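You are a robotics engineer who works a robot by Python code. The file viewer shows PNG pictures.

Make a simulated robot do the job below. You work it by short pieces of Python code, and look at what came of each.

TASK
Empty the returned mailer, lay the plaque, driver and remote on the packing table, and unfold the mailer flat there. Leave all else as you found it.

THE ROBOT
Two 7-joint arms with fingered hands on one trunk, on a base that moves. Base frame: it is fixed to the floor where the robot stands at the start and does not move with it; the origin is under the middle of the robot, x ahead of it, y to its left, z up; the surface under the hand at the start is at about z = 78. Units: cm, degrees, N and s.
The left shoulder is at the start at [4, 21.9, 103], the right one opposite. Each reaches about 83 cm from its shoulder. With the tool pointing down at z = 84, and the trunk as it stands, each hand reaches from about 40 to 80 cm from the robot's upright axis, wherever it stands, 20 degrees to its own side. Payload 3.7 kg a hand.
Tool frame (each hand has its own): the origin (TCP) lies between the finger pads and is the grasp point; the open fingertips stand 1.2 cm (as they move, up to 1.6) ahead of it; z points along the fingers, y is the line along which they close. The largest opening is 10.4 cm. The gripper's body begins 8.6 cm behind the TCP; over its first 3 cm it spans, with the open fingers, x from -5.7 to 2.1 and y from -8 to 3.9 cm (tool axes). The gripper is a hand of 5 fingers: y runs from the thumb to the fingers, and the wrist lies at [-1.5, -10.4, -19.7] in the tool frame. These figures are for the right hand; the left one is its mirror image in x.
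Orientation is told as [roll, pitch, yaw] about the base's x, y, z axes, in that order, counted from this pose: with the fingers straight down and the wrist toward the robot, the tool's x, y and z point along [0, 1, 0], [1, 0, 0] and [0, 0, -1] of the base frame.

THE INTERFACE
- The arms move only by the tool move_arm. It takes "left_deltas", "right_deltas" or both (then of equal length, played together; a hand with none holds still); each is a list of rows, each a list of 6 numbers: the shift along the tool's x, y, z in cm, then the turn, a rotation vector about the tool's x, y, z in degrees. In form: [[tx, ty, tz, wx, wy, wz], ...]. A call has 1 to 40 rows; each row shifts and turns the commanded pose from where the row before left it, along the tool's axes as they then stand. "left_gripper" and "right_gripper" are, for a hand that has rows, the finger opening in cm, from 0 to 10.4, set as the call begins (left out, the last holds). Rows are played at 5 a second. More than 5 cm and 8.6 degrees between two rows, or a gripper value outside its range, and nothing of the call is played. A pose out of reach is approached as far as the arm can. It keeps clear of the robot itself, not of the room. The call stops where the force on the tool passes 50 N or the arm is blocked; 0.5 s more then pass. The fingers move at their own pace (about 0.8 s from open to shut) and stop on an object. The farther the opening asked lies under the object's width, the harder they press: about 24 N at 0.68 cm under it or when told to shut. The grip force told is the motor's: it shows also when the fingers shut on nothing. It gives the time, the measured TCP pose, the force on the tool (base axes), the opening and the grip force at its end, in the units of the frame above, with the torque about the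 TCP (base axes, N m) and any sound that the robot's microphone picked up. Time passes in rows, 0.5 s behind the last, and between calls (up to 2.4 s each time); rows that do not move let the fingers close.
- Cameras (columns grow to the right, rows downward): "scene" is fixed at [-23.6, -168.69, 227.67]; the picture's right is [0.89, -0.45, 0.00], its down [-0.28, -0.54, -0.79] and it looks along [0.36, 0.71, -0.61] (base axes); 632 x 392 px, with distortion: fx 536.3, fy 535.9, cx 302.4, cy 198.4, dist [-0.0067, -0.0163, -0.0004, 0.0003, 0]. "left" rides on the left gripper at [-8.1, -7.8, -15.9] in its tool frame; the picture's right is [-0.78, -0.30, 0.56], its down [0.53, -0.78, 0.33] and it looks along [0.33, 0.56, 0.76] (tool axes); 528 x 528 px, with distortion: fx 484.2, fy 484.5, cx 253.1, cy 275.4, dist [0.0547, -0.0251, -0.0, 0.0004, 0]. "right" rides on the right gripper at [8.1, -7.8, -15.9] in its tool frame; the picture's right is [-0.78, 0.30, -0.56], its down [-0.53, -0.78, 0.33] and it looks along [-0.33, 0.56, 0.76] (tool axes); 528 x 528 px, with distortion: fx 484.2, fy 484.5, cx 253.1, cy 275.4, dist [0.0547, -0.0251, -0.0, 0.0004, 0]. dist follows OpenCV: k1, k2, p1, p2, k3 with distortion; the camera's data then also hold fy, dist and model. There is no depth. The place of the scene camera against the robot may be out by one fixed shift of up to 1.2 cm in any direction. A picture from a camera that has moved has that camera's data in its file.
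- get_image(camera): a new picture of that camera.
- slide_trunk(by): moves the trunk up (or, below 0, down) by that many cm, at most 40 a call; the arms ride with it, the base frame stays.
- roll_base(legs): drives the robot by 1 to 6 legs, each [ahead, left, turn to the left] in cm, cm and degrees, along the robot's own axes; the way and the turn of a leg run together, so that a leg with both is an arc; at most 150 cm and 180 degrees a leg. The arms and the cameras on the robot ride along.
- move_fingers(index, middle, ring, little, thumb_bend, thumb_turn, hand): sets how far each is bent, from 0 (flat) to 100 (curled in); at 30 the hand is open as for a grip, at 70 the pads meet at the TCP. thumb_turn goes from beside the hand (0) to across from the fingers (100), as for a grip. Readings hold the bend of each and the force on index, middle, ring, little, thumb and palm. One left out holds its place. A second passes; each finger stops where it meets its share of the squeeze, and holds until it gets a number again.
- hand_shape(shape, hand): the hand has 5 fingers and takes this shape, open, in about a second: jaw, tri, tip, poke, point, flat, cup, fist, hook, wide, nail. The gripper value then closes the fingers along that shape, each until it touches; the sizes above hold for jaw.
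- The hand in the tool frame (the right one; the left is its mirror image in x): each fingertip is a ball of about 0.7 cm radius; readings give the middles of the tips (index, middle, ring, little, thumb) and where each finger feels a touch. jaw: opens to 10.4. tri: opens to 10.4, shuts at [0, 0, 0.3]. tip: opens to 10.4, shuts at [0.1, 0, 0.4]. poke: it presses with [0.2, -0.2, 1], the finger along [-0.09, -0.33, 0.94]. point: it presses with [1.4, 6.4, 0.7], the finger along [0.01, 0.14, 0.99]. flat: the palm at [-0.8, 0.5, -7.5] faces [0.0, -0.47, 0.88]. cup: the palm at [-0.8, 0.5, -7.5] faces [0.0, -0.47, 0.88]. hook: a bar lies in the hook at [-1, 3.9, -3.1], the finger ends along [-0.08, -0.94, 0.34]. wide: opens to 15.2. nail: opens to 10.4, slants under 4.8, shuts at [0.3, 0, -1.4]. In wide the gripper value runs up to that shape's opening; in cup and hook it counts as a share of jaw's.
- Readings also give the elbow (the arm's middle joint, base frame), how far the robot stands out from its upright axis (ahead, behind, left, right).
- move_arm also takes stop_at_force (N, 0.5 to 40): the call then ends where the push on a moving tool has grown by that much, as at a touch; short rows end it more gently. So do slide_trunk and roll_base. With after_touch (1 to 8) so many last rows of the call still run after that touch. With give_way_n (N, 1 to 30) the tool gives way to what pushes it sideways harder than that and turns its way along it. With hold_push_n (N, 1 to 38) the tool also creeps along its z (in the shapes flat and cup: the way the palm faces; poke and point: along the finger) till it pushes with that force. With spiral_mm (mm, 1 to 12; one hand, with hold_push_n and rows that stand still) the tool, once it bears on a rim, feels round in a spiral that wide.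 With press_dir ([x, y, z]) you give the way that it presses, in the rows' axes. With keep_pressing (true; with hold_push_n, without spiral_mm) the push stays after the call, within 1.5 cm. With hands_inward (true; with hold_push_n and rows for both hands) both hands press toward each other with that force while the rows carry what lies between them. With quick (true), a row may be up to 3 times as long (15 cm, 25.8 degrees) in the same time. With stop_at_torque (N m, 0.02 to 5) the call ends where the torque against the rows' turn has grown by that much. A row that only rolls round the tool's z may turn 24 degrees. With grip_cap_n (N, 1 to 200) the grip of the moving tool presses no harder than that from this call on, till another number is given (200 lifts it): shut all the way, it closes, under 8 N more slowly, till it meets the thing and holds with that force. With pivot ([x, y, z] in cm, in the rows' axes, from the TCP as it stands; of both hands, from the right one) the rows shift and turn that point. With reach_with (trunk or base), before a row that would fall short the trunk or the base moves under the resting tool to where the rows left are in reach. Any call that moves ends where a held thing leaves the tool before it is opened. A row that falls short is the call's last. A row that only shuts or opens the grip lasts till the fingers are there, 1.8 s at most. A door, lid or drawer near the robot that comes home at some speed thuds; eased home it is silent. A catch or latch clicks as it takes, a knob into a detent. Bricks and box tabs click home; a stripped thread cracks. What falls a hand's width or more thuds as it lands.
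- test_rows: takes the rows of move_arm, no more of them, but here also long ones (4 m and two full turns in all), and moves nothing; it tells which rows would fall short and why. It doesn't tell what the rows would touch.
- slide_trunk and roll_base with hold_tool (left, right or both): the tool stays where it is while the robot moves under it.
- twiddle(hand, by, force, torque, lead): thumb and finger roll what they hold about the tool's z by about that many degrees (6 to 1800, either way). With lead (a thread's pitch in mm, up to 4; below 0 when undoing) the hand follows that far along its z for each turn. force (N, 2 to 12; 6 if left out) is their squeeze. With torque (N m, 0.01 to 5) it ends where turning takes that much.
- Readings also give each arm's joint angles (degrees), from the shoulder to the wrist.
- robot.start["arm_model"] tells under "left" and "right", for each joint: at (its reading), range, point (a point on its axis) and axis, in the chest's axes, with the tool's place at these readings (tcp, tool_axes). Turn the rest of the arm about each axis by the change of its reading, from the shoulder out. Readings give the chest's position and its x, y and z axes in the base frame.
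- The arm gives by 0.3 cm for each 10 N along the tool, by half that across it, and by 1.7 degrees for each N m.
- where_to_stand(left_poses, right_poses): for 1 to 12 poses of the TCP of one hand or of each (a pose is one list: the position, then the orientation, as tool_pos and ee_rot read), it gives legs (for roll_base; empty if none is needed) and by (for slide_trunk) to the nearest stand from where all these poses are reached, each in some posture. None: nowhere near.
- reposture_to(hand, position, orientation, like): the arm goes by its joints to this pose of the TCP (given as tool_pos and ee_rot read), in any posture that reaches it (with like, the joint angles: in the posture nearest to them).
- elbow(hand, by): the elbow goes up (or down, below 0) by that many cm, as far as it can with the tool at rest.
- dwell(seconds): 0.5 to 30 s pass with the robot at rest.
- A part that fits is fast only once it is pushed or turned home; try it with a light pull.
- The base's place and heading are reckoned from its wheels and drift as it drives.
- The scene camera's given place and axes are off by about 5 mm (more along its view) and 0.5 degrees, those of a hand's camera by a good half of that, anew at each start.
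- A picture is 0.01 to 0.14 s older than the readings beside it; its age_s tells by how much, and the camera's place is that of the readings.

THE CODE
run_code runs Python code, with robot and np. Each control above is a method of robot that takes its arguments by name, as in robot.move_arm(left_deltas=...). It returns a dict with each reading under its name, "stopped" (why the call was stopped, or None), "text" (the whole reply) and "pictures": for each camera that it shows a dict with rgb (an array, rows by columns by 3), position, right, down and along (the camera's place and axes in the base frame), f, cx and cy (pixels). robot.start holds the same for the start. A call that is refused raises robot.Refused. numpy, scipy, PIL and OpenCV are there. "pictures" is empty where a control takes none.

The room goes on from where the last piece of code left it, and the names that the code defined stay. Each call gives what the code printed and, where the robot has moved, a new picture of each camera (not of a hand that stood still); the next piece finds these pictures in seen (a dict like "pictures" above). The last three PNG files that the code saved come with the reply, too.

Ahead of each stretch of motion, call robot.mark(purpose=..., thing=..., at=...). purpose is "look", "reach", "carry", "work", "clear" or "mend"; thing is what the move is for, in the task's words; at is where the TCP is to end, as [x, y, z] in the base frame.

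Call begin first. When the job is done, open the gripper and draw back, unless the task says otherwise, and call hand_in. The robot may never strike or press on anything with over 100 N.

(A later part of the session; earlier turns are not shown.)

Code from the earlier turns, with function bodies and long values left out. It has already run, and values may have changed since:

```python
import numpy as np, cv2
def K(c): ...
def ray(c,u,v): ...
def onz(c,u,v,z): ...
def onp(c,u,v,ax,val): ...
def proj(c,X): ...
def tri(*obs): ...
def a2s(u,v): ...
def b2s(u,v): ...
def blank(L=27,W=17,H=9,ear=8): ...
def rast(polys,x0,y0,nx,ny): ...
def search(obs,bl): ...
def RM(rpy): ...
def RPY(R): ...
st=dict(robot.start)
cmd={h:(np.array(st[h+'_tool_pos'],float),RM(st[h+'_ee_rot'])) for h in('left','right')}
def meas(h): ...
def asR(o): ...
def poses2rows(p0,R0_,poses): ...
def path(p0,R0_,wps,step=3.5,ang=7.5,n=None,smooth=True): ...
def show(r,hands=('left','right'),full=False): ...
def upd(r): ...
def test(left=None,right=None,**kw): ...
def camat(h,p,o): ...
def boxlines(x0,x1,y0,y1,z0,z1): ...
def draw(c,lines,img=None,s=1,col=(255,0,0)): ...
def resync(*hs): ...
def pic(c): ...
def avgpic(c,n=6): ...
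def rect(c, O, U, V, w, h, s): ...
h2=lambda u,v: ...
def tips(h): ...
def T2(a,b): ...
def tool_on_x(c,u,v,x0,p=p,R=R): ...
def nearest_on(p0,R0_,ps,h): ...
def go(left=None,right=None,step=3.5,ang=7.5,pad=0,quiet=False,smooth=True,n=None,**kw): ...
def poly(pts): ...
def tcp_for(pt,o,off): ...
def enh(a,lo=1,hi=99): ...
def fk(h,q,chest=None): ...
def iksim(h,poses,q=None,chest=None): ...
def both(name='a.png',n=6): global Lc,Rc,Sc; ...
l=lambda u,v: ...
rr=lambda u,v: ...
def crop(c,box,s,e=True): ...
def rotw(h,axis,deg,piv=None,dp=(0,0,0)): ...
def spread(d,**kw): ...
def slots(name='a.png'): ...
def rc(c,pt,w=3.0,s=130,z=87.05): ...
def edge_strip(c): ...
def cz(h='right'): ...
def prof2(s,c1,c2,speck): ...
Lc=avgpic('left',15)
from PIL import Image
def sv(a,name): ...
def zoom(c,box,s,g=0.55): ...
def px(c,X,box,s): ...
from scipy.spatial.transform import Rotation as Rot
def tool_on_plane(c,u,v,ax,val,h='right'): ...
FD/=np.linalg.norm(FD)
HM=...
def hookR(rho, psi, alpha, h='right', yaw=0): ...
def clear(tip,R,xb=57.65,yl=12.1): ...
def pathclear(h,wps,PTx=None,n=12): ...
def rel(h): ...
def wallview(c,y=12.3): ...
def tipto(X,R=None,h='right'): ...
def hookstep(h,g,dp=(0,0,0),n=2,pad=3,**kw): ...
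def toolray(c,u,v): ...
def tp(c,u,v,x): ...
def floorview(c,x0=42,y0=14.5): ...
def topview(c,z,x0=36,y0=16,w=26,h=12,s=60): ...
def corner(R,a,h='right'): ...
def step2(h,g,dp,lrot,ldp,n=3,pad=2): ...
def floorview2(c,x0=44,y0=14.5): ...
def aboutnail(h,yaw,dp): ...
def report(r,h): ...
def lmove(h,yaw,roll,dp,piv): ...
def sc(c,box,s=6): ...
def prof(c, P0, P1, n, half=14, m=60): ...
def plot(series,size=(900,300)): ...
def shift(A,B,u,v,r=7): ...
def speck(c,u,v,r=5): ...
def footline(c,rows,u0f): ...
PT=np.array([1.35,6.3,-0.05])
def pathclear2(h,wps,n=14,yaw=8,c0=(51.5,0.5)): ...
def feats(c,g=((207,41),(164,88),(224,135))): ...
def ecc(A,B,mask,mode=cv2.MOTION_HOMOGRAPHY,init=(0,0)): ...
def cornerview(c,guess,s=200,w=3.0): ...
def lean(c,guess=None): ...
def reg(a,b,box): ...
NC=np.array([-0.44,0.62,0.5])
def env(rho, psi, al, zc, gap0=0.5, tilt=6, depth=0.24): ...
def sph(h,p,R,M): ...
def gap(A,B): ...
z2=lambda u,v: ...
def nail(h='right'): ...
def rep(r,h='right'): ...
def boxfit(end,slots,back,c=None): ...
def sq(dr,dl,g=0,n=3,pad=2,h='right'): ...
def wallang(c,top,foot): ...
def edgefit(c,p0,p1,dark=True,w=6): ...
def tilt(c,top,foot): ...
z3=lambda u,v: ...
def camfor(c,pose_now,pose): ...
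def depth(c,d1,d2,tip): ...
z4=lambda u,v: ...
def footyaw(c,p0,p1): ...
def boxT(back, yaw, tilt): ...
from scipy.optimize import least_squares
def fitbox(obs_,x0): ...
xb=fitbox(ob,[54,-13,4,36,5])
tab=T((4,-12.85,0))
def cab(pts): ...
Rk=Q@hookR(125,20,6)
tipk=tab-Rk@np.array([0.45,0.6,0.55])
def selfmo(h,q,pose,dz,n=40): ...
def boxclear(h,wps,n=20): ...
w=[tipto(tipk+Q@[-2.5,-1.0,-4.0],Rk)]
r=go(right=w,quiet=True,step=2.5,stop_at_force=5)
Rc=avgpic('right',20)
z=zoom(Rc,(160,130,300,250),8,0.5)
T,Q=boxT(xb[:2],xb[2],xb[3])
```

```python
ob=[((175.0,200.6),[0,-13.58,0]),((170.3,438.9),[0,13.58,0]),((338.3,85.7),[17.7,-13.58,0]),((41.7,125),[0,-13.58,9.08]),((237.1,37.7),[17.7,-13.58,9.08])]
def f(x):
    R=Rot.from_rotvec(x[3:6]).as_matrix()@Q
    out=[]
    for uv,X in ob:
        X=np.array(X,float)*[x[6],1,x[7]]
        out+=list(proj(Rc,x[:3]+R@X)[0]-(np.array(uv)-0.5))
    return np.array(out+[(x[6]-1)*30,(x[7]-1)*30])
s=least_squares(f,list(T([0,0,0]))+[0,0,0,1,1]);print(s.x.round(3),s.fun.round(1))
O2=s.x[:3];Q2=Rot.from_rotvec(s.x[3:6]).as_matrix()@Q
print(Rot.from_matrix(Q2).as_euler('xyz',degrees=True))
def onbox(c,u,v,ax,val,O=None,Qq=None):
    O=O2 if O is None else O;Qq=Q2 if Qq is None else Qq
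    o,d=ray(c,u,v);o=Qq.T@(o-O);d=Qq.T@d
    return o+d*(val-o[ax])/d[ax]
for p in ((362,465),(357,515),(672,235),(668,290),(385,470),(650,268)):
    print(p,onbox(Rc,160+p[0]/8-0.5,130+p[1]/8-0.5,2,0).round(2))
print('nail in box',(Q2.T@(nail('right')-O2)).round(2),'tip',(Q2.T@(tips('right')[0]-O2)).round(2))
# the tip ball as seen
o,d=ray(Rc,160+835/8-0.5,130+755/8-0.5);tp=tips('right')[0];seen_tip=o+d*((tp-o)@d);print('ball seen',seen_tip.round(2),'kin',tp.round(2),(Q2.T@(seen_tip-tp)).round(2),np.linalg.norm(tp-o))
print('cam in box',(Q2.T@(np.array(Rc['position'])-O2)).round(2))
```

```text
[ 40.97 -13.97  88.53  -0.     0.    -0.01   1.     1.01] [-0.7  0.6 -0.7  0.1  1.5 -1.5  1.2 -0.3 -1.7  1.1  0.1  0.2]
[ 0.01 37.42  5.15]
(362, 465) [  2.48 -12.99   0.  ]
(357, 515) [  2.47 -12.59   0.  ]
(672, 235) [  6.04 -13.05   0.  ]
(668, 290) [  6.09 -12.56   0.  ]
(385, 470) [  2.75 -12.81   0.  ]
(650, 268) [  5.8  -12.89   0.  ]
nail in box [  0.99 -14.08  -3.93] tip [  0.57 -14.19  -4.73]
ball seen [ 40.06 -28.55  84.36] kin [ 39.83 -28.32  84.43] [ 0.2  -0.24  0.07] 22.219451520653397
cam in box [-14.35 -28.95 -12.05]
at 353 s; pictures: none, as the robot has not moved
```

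```python
bias=np.array([0.2,-0.24,0.07])
def nb(h='right'): return Q2.T@(nail(h)-O2)+bias
d=Q2@(np.array([4.2,-13.25,-0.6])-nb())
p=cmd['right'][0]+d
print(d,p,test(right=[(p,None)]) if False else '')
robot.mark(purpose='reach',thing='lock tab of the mailer',at=p.round(1).tolist())
r=go(right=[(p,None)],step=1.2,stop_at_force=3,quiet=True);rep(r);print(nb().round(2))
both('a.png');Image.fromarray(zoom(Rc,(200,160,340,280),8,0.5)).save('b.png')
```

```text
[4.26 1.46 0.76] [ 37.66 -25.84  85.87] 
t 354.0 stopped in row 2 (right hand): the force on the tool changed by as much as was asked; the commanded pose now lies on the row's line, as far along as the tool got F [-0.3, -0.5, 0.7] other [0.7, 0.3, -0.2] tip [ 40.85 -27.87  84.51] nail [ 41.65 -27.68  84.89] [1.42, 6.32, 0.04] 29.0 [117.0, 19.2, -4.2]
  other [44.09, -7.61, 94.87] [-7.1, 16.6, -5.7] [15.2, 2.6, 4.1, 0.4, 21.7, 0.0]
  TEXT ["stopped in row 2 (right hand): the force on the tool changed by as much as was asked; the commanded pose now lies on the row's line, as far along as the tool got"]
[  1.97 -13.95  -3.15]
at 354 s; pictures: scene, right, a.png, b.png
```

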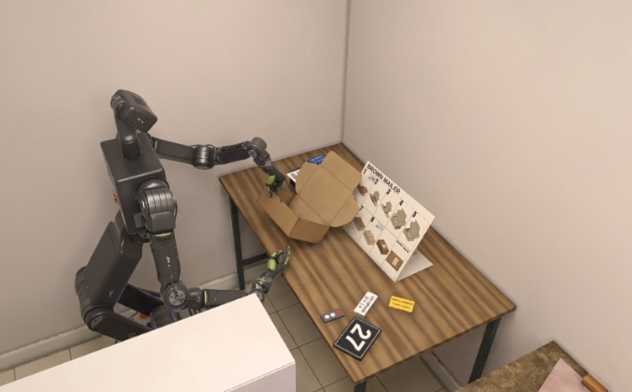

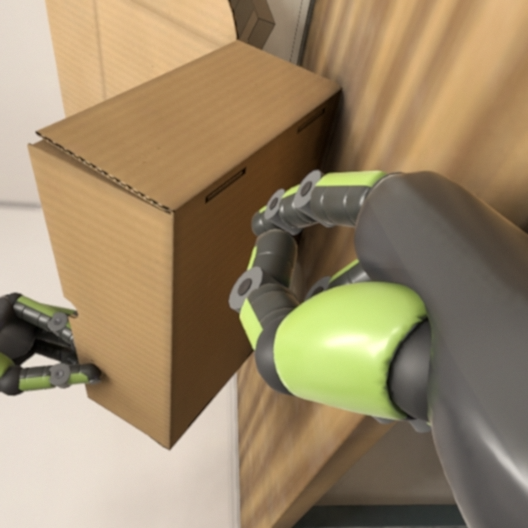

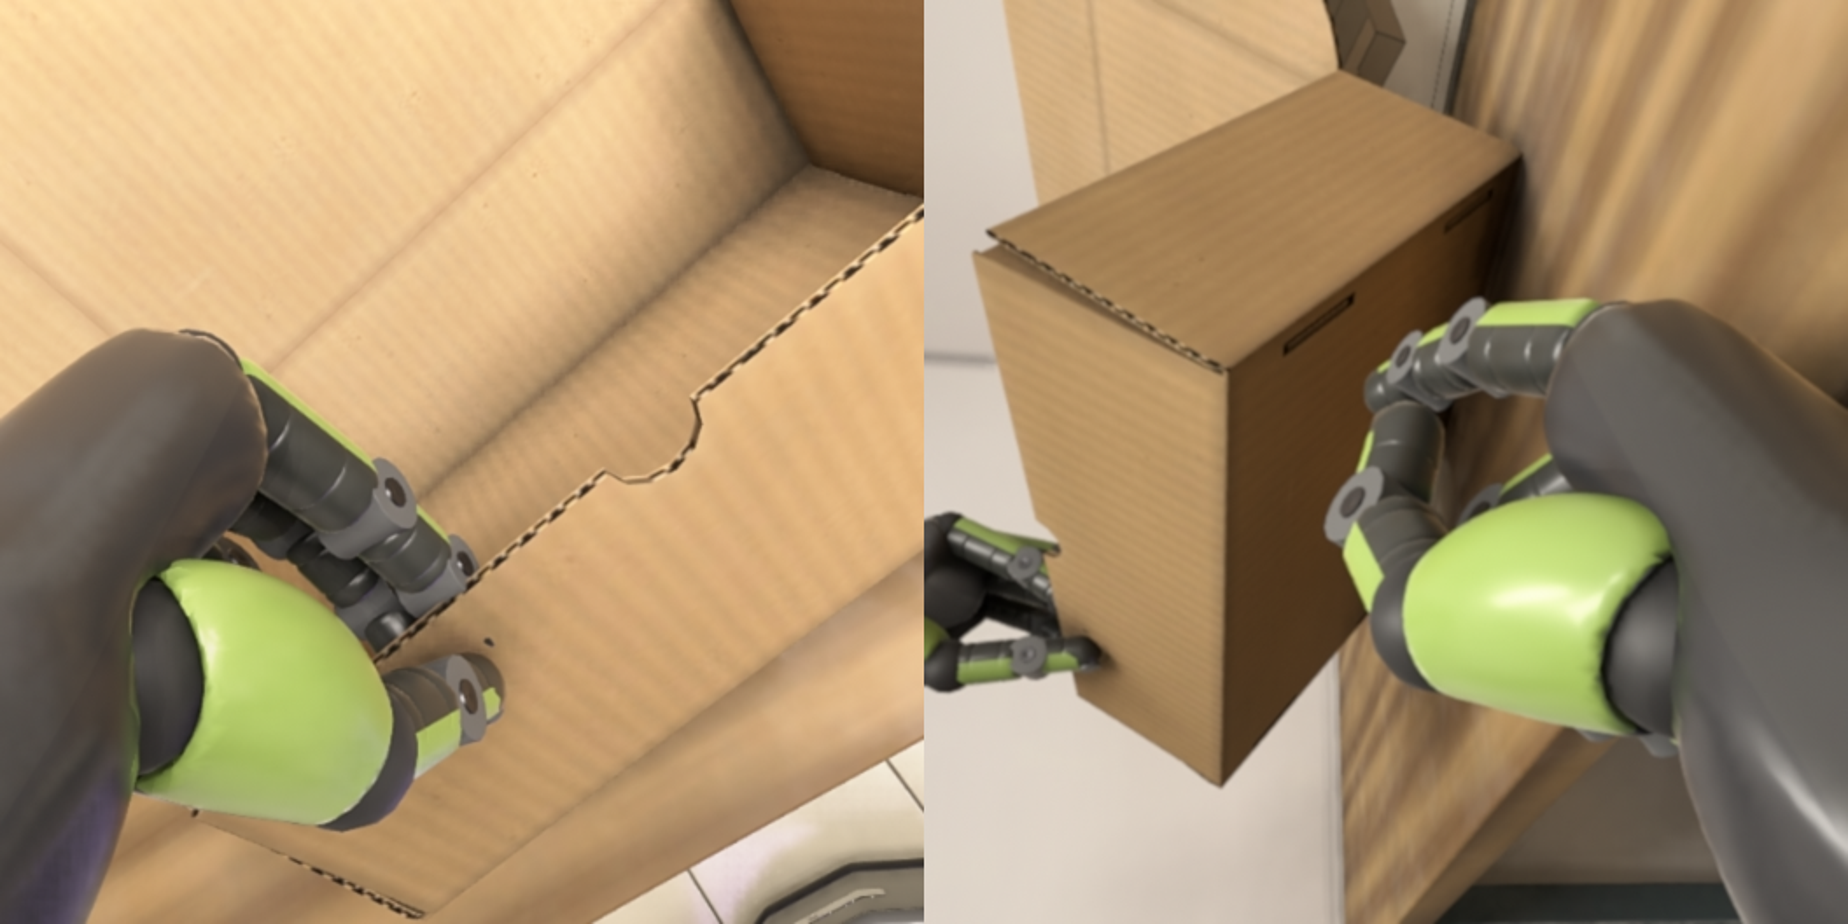

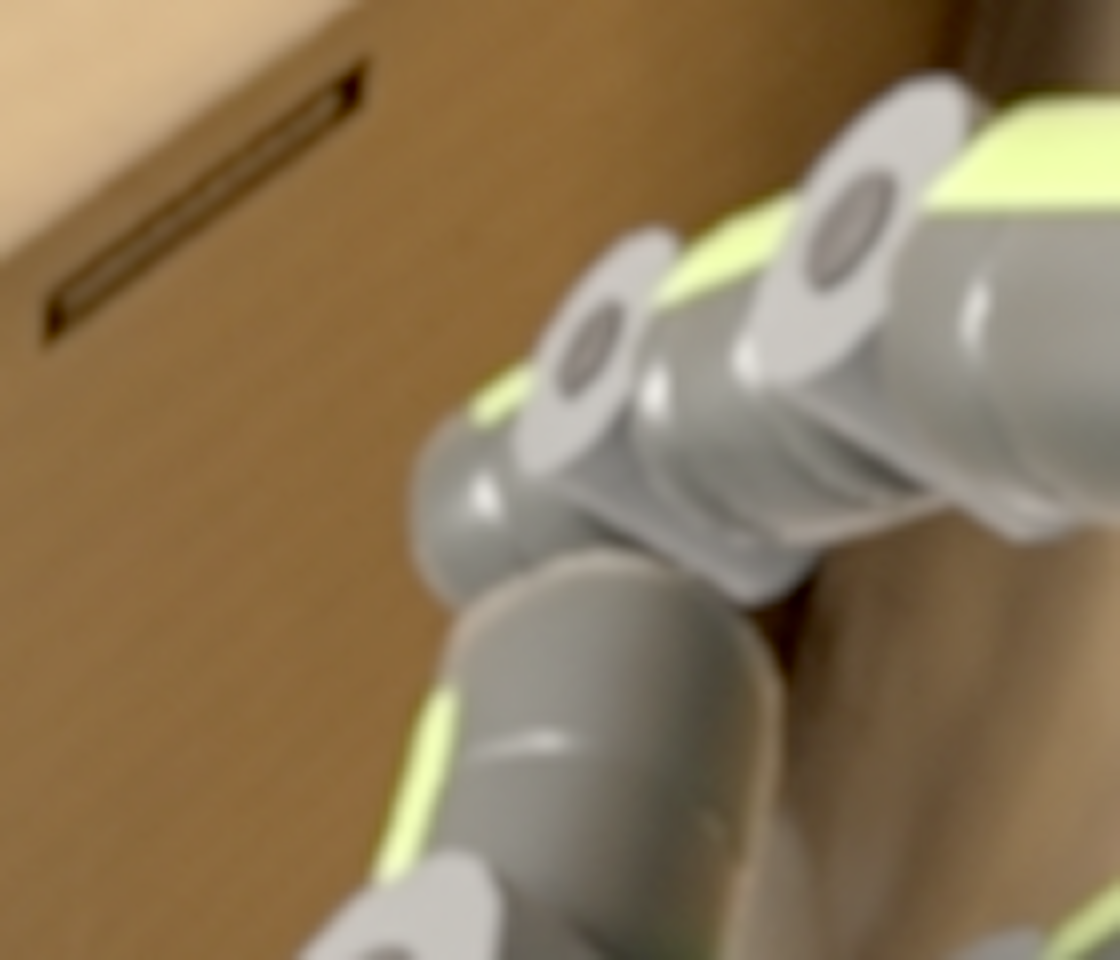

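```python
print(r['text'])
Image.fromarray(zoom(Sc,(220,200,360,320),7,0.7)).save('b.png')
```

```text
t: 354.0
left_tool_pos: [44.09, -7.61, 94.87]
left_ee_rot: [-7.1, 16.6, -5.7]
left_force: [0.7, 0.3, -0.2]
left_ft_torque: [0.03, 0.07, 0.0]
left_opening: 0.02
left_grip_force: 23.8
left_shape: wide
left_bend: [70.0, 71.0, 72.0, 72.0, 69.0, 100.0]
left_finger forces: [15.2, 2.6, 4.1, 0.4, 21.7, 0.0]
left_fingertips: [[-0.67, 0.56, 0.41], [1.1, 0.4, 0.21], [2.87, -0.02, -0.12], [4.17, 0.22, -1.27], [0.0, -0.88, 0.42]]
left_touch: [[-0.75, 0.11, 0.28], [1.02, -0.14, 0.11], [2.72, -0.42, -0.26], -, [0.02, -0.4, 0.4]]
left_joint angles: [60.4, -1.8, -48.4, 77.9, 34.1, -100.1, 50.4]
left_elbow: [24.21, 18.27, 103.81]
right_tool_pos: [34.52, -26.79, 85.38]
right_ee_rot: [117.0, 19.2, -4.2]
right_force: [-0.3, -0.5, 0.7]
right_ft_torque: [-0.01, 0.0, 0.01]
right_opening: 9.58
right_grip_force: 0.1
right_shape: point
right_bend: [29.0, 100.0, 100.0, 100.0, 98.0, 87.0]
right_finger forces: [0.0, 0.0, 0.1, 0.1, 0.0, 0.0]
right_fingertips: [[1.42, 6.32, 0.04], [-0.88, -0.71, -5.77], [-2.48, -1.07, -6.33], [-3.75, -1.04, -6.68], [1.82, 3.08, -2.68]]
right_joint angles: [-9.2, 25.9, 4.6, 77.6, 140.6, -57.6, 3.9]
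right_elbow: [-6.9, -36.79, 89.9]
right joints allow a turn about the tool's z of: [120.0, -70.0]
trunk travel left (down, up): [-42.2, 5.0]
robot x, y, heading: [-8.05, -1.04, -0.0]
stands out: [58.9, 32.9, 28.1, 47.9]
chest position: [-7.9, -1.24, 118.33]
chest axes: [[1.0, -0.0025, -0.0018], [0.0025, 1.0, 0.0016], [0.0018, -0.0016, 1.0]]
stopped in row 2 (right hand): the force on the tool changed by as much as was asked; the commanded pose now lies on the row's line, as far along as the tool got
at 354 s; pictures: b.png
```

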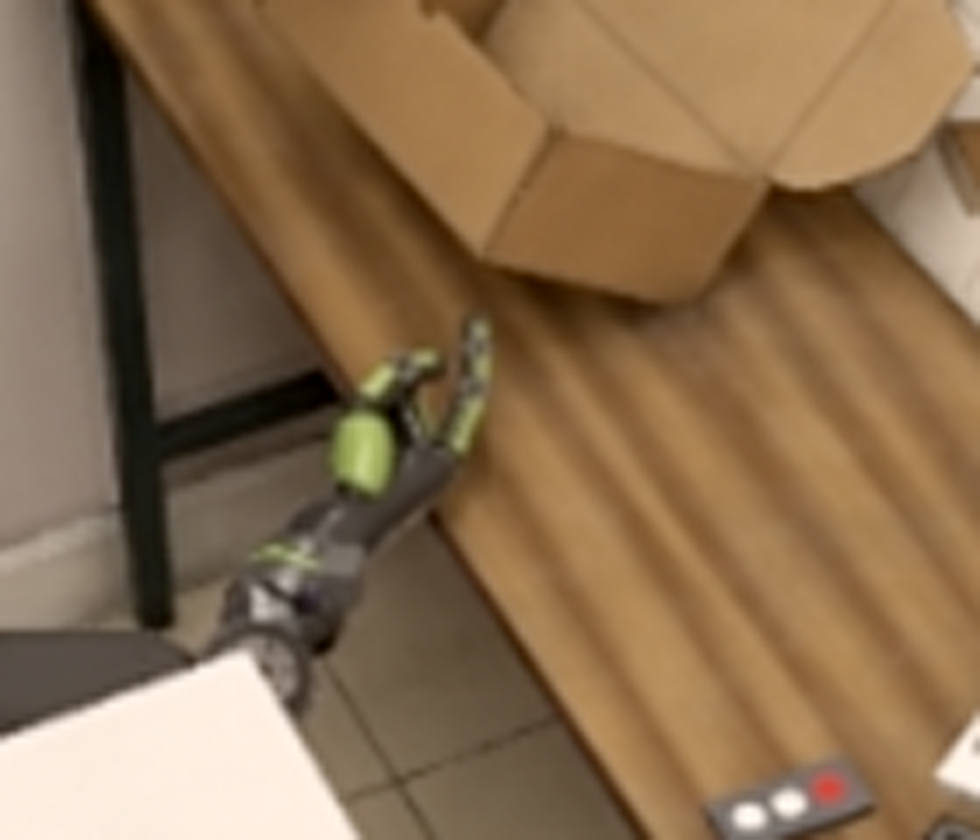

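```python
print(HM)
def tabclear(h,p,R,M=None):
    S=sph(h,p,R,M or HM);o=[]
    for k,(c,r_) in S.items():
        d=np.maximum([35.3-c[0],0,c[2]-77.95],0);dd=np.linalg.norm(d)
        o.append((round(float(dd-r_),2),k,c.round(1).tolist()))
    return sorted(o)[:4]
print(tabclear('right',*meas('right')))
print(tabclear('right',p,cmd['right'][1]))
print(cab(fk('right',st['right_joint angles'])[2]))
```

```text
{'tip': (array([ 1.35,  6.3 , -0.05]), 0.74), 'dip': ((1.3, 6.1, -2.0), 0.8), 'pip': ((1.3, 5.3, -4.4), 0.92), 'mcp': ((1.2, 2.9, -8.5), 1.15), 'mP': ((-1.2, 2.3, -2.8), 0.95), 'rP': ((-2.9, 2.3, -3.5), 0.95), 'lP': ((-4.7, 2.3, -4.7), 0.9), 'mD': ((-1.1, -0.2, -3.2), 0.85), 'rD': ((-2.7, -0.2, -3.9), 0.85), 'lD': ((-4.2, 0, -4.6), 0.8), 'mM': ((-1, 2.9, -8.5), 1.15), 'rM': ((-2.9, 2.7, -8.7), 1.15), 'lM': ((-4.7, 2.3, -9.2), 1.1), 'palmL': ((-4.2, -3, -13), 1.8), 'palmL2': ((-3.5, -6, -16), 2.2), 'tT': ((1.9, 3.25, -2.6), 0.85), 'tI': ((2, 0.5, -2.8), 1.0), 'tM': ((1.5, -3, -5), 1.3), 'tC': ((0.3, -4.5, -10), 2.2), 'wrist': ((-1.5, -10.4, -19.7), 4.2), 'cam': ((8.1, -7.8, -15.9), 2.8)}
[(-0.22, 'rM', [34.4, -33.2, 78.3]), (0.19, 'lP', [34.5, -28.8, 78.7]), (0.7, 'lM', [33.5, -32.8, 76.7]), (0.84, 'mM', [35.2, -34.0, 79.9])]
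[(-1.1, 'lM', [36.7, -31.8, 77.2]), (-0.32, 'rM', [37.6, -32.3, 78.8]), (0.28, 'lP', [37.6, -27.9, 79.1]), (1.29, 'mM', [38.4, -33.0, 80.4])]
11.27951699834015
at 354 s; pictures: none, as the robot has not moved
```

```python
print(NC)
res=[]
for rho in (118,125,132):
  for psi in (10,20,30,40,50):
    for al in (6,14,22,30):
        Rb=hookR(rho,psi,al);R=Q2@Rb
        cs=[Rb@(NC*[s_,1,1]) for s_ in(1,-1)];c=max(cs,key=lambda v:v[2])
        tipb=np.array([3.6,-13.0,0])-c
        pp,_=tipto(O2+Q2@tipb,R)
        tc=tabclear('right',pp,R)[0]
        S=sph('right',pp,R,HM);bc=[]
        for k,(cc,r_) in S.items():
            if k=='tip':continue
            b=Q2.T@(cc-O2);dd=np.maximum(np.maximum([0,-13.58,0]-b,b-[17.7,13.58,9]),0);bc.append((round(float(np.linalg.norm(dd)-r_),2),k))
        # steepness of the nail against an edge that runs along x: slope of the leading edges in the y-z plane
        sx=np.sign(c@(Rb[:,0]))
        E=[Rb@np.array([-sx,0,0]),Rb@np.array([0,-0.99,0.14]),Rb@-FD]
        sl=[round(float(np.degrees(np.arctan2(-e[2],e[1])))) for e in E]
        res.append((rho,psi,al,round(float(c[2]),2),tc[:2],min(bc),sl))
for x in res:
    if x[4][0]>0.8 and x[3]>0.78: print(x)
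```

```text
[-0.44  0.62  0.5 ]
(118, 40, 30, 0.81, (1.04, 'lM'), (1.1, 'dip'), [85, 31, 152])
at 354 s; pictures: none, as the robot has not moved
```

```python
for x in res:
    if x[4][0]>0.0 and x[3]>0.74: print(x)
```

```text
(118, 20, 14, 0.75, (0.67, 'lM'), (1.28, 'dip'), [68, 29, 152])
(118, 30, 22, 0.78, (0.78, 'lM'), (1.2, 'dip'), [75, 29, 152])
(118, 30, 30, 0.75, (1.79, 'lM'), (1.05, 'dip'), [79, 21, 152])
(118, 40, 22, 0.83, (0.04, 'lM'), (1.25, 'dip'), [80, 38, 152])
(118, 40, 30, 0.81, (1.04, 'lM'), (1.1, 'dip'), [85, 31, 152])
(118, 50, 30, 0.85, (0.47, 'lM'), (1.16, 'dip'), [93, 39, 152])
(125, 20, 14, 0.76, (0.22, 'lM'), (1.34, 'dip'), [61, 22, 145])
(125, 30, 22, 0.79, (0.34, 'lM'), (1.26, 'dip'), [68, 22, 145])
(125, 30, 30, 0.75, (1.45, 'lM'), (1.11, 'dip'), [72, 14, 145])
(125, 40, 30, 0.81, (0.59, 'lM'), (1.17, 'dip'), [78, 24, 145])
(132, 30, 22, 0.78, (0.04, 'lM'), (1.33, 'dip'), [61, 15, 138])
(132, 40, 30, 0.8, (0.28, 'lM'), (1.23, 'dip'), [71, 17, 138])
at 354 s; pictures: none, as the robot has not moved
```

```python
d=Q2@(np.array([3.8,-13.25,-0.9])-nb());print(d)
mv=np.array([-3.3,0,0.])
pR=meas('right')[0]+d+mv;pL=cmd['left'][0]+mv
print(tabclear('right',pR,cmd['right'][1]))
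resync('right')
robot.mark(purpose='reach',thing='lock tab of the mailer',at=pR.round(1).tolist())
r=go(left=[(pL,None)],right=[(pR,None)],n=6,quiet=True);rep(r)
O2=O2+mv
both('a.png');Image.fromarray(zoom(Rc,(200,160,340,280),8,0.5)).save('b.png');print(nb().round(2))
for X in ([0,-13.58,0],[0,13.58,0],[17.7,-13.58,0],[0,-13.58,9.08],[17.7,-13.58,9.08]):
    print(X,proj(Rc,O2+Q2@X).round(1))
```

```text
[2.75 0.95 0.68]
[(0.56, 'rM', [33.9, -32.3, 79.0]), (1.04, 'lP', [33.9, -27.9, 79.3]), (1.22, 'lM', [33.0, -31.8, 77.4]), (1.56, 'mM', [34.7, -33.0, 80.6])]
t 355.6 None F [-0.1, -0.1, 0.8] other [0.6, -0.3, 0.4] tip [ 40.24 -27.14  85.17] nail [ 41.04 -26.95  85.55] [1.42, 6.32, 0.04] 29.0 [117.0, 19.0, -4.0]
  other [40.84, -7.61, 94.76] [-7.1, 16.6, -5.7] [15.1, 2.4, 4.1, 0.2, 21.4, 0.0]
[  3.75 -13.47  -0.97]
[0, -13.58, 0] [[189.7 244.5]]
[0, 13.58, 0] [[175.5 478.3]]
[17.7, -13.58, 0] [[365.6 101.8]]
[0, -13.58, 9.08] [[ 40.8 153.2]]
[17.7, -13.58, 9.08] [[250.7  50.9]]
at 356 s; pictures: scene, right, left, a.png, b.png
```

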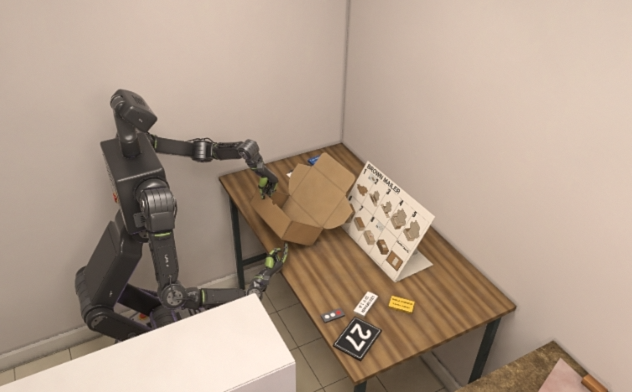

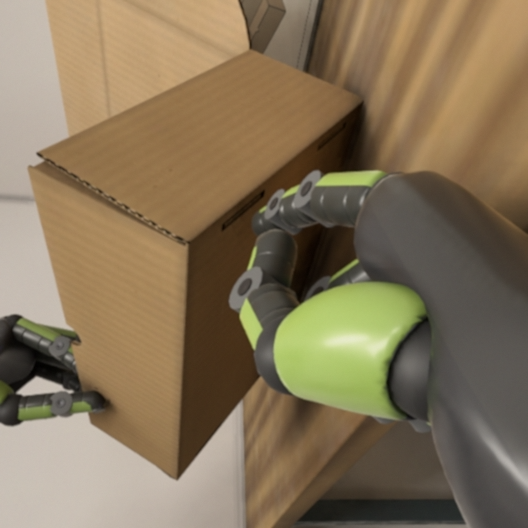

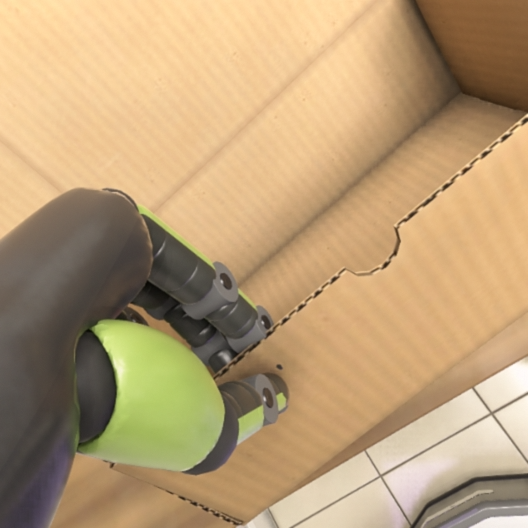

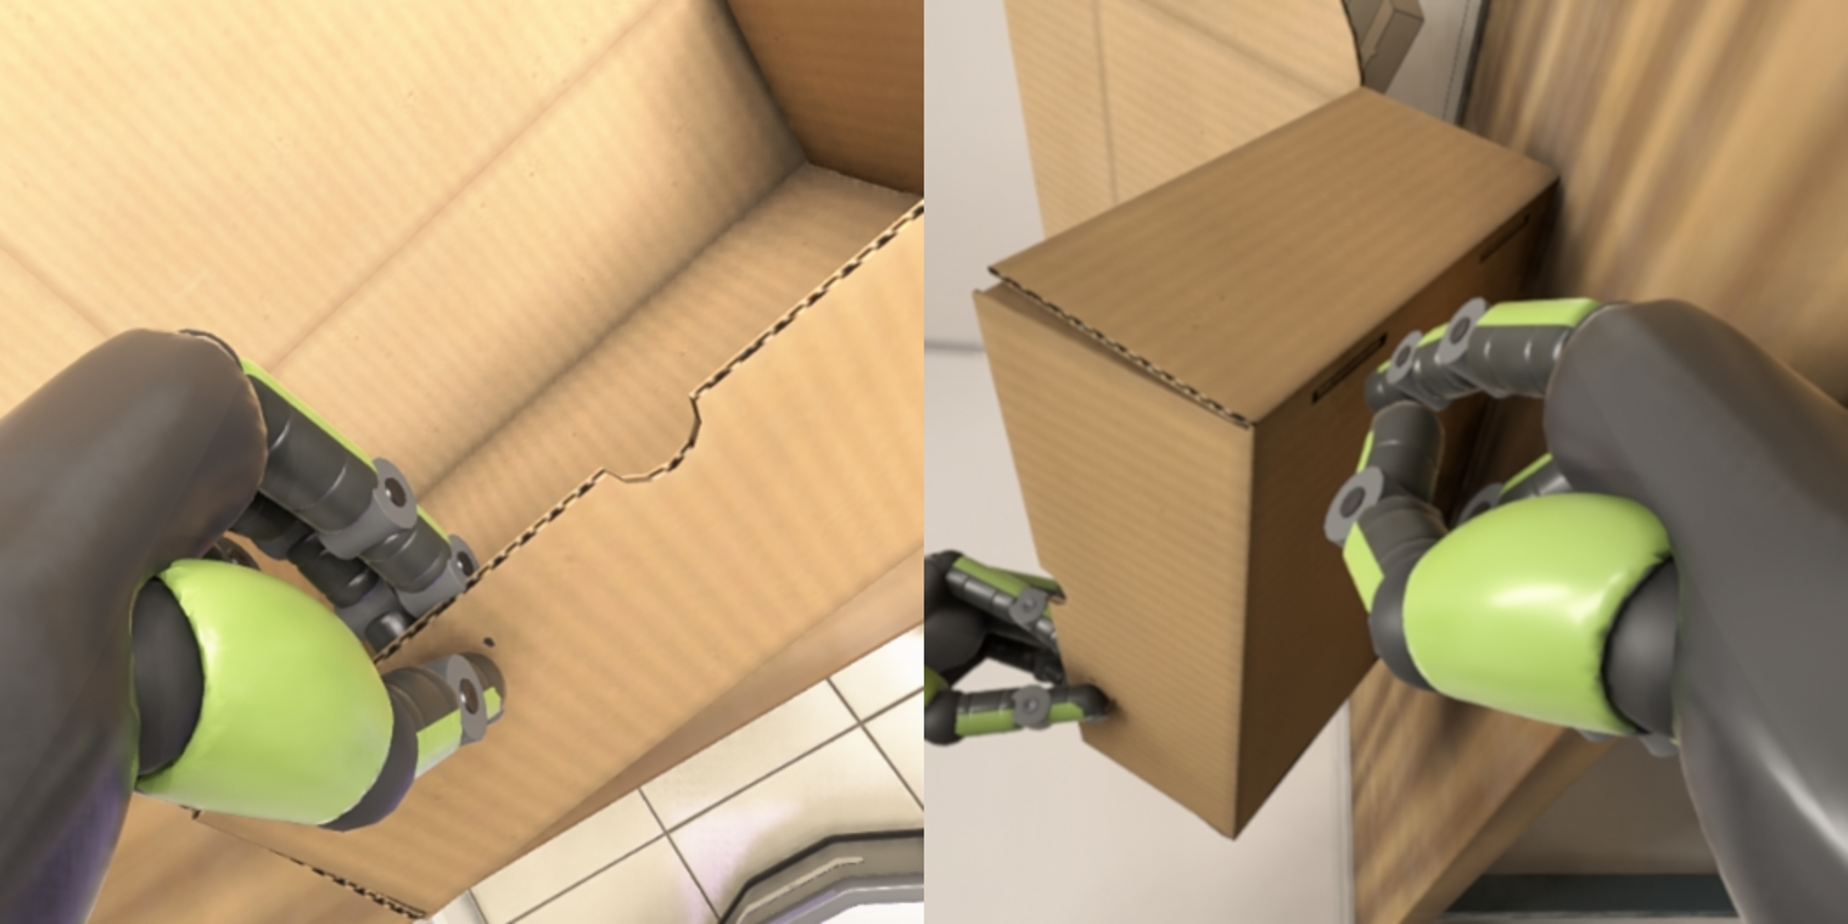

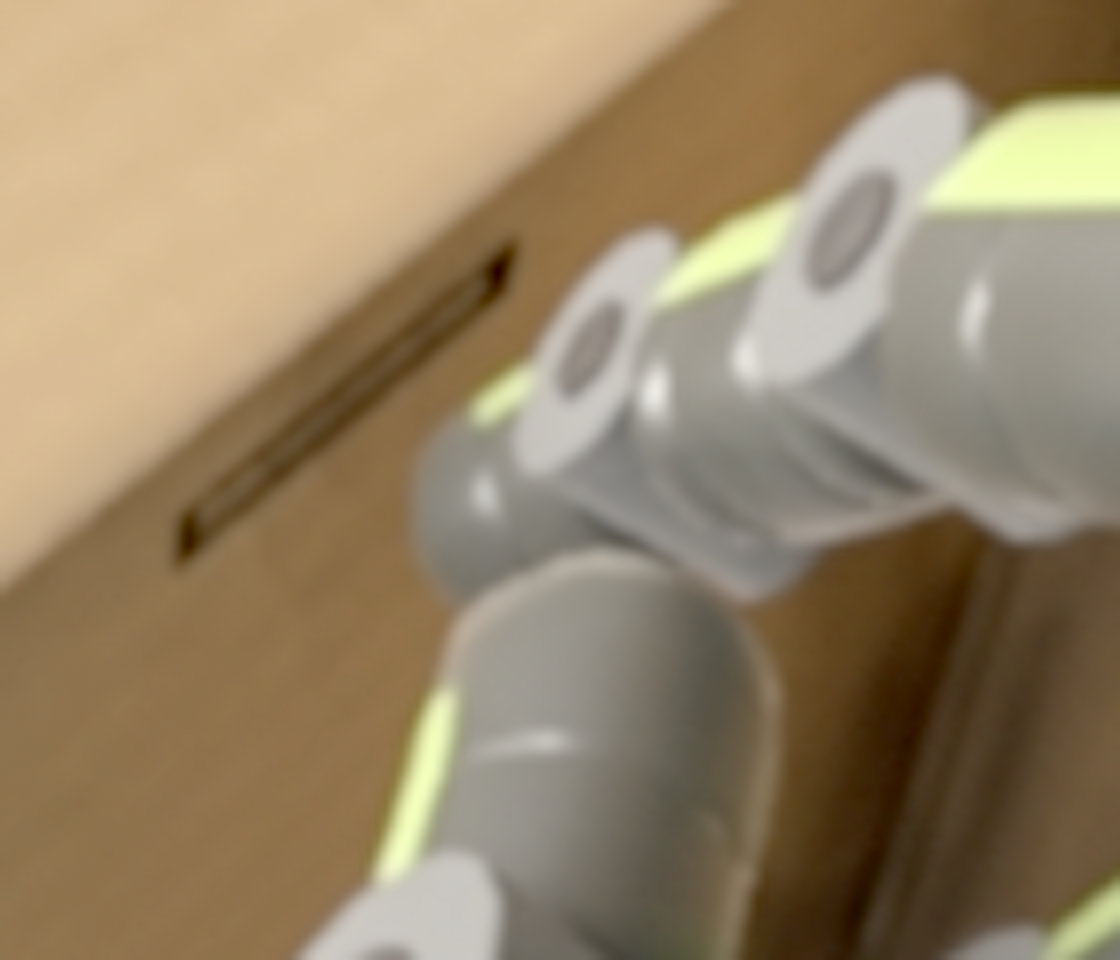

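```python
def bstep(d,h='right',n=3,pad=0,**kw):
    r=go(**{h:[(cmd[h][0]+Q2@np.array(d,float),None)]},n=n,pad=pad,smooth=False,quiet=True,**kw)
    o='left' if h=='right' else 'right'
    F=np.array(r.get(h+'_mean force') or r[h+'_force']);G=np.array(r.get(o+'_mean force') or r[o+'_force'])
    print('t',r['t'],r['stopped'],'nail box',nb(h).round(2),'F box',(Q2.T@F).round(1),'other',(Q2.T@G).round(1),r[h+'_finger forces'],r[h+'_bend'][0]);rel(h)
    known=('t:','left_','right_','trunk travel','robot x','stands out','chest ','left joints','right joints')
    ex=[l for l in r['text'].split('\n') if not l.startswith(known)]
    if ex: print('  TEXT',ex)
    return r
robot.mark(purpose='work',thing='lock tab of the mailer',at=(cmd['right'][0]+Q2@[0,0.25,1.0]).round(1).tolist())
r=bstep([0,0.25,1.0],n=4,pad=2)
both('a.png');Image.fromarray(zoom(Rc,(200,160,340,280),8,0.5)).save('b.png')
```

```text
t 356.9 None nail box [  3.88 -13.26  -0.12] F box [ 0.6  0.2 -0.2] other [ 0.3  0.1 -0.3] [0.3, 0.1, 0.0, 0.0, 0.0, 0.0] 29.0
at 357 s; pictures: scene, right, a.png, b.png
```

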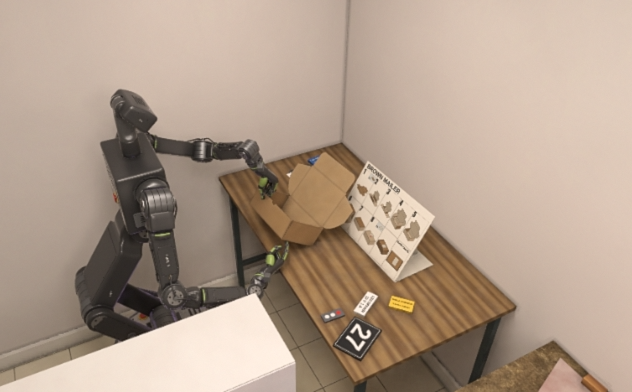

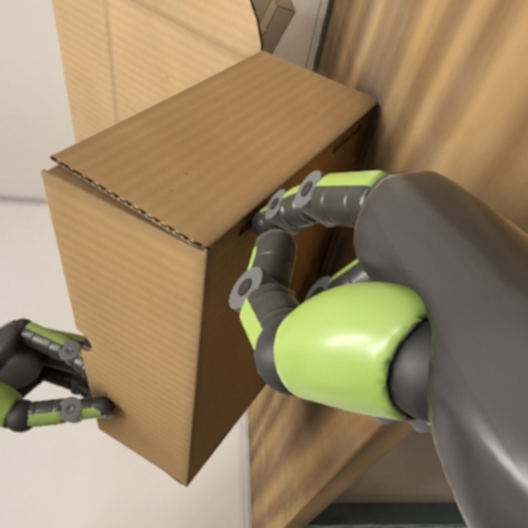

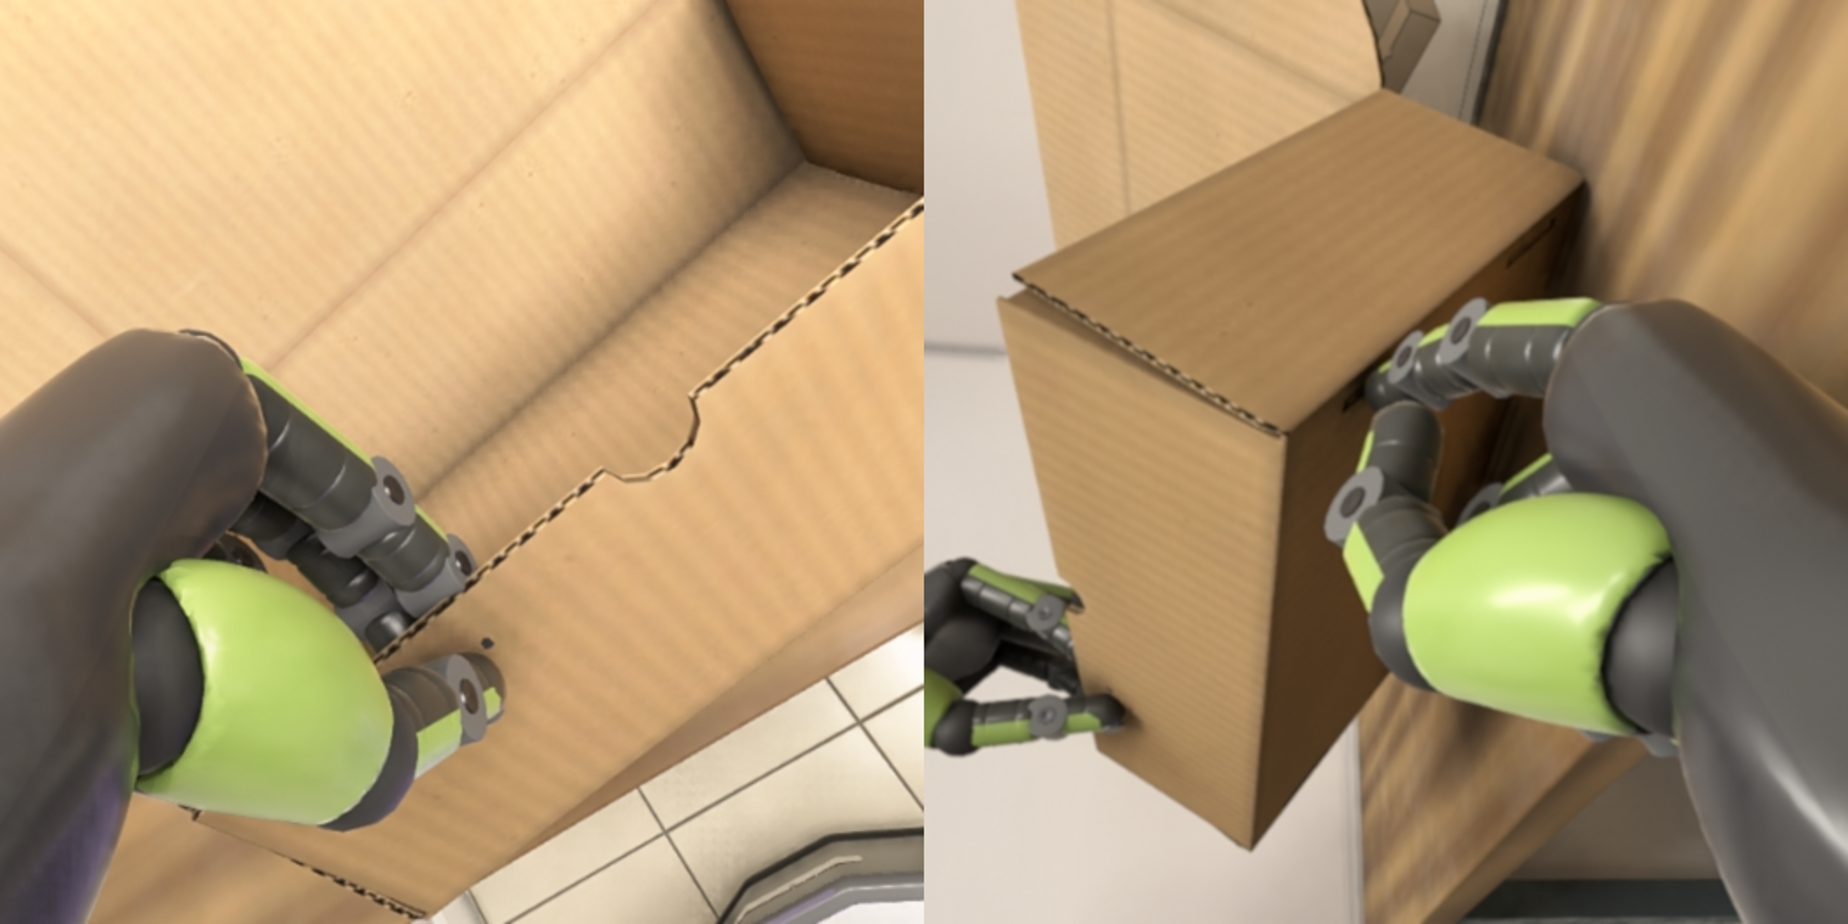

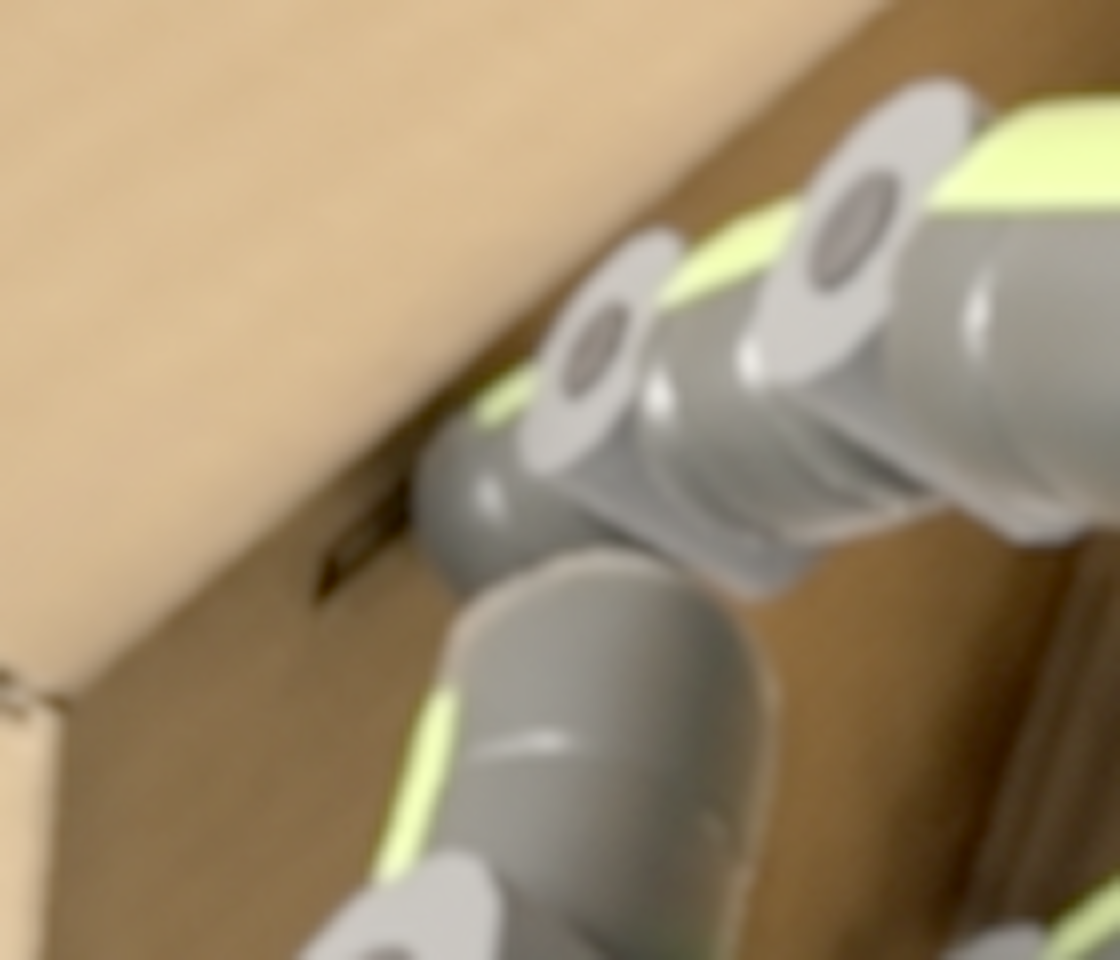

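```python
print(st['right_touch'])
L0=Lc
r=bstep([0,0.45,0.35],n=4,pad=2)
print(st['right_touch'])
both('a.png');Image.fromarray(zoom(Rc,(200,160,340,280),8,0.5)).save('b.png')
```

```text
[[1.75, 6.96, 0.23], None, None, None, None]
t 358.6 None nail box [  4.1 -13.    0.4] F box [ 0.8 -3.1 -1.2] other [-0.3  3.   0.8] [3.4, 0.1, 0.0, 0.1, 0.0, 0.0] 27.0
  finger 0 F 3.4 at [ 42.04 -26.54  86.33] rel tool [0.42 0.6  0.31] rel base [0.74 0.03 0.29] |r| 0.8
[[1.87, 7.03, 0.38], None, None, None, None]
at 359 s; pictures: scene, right, a.png, b.png
```

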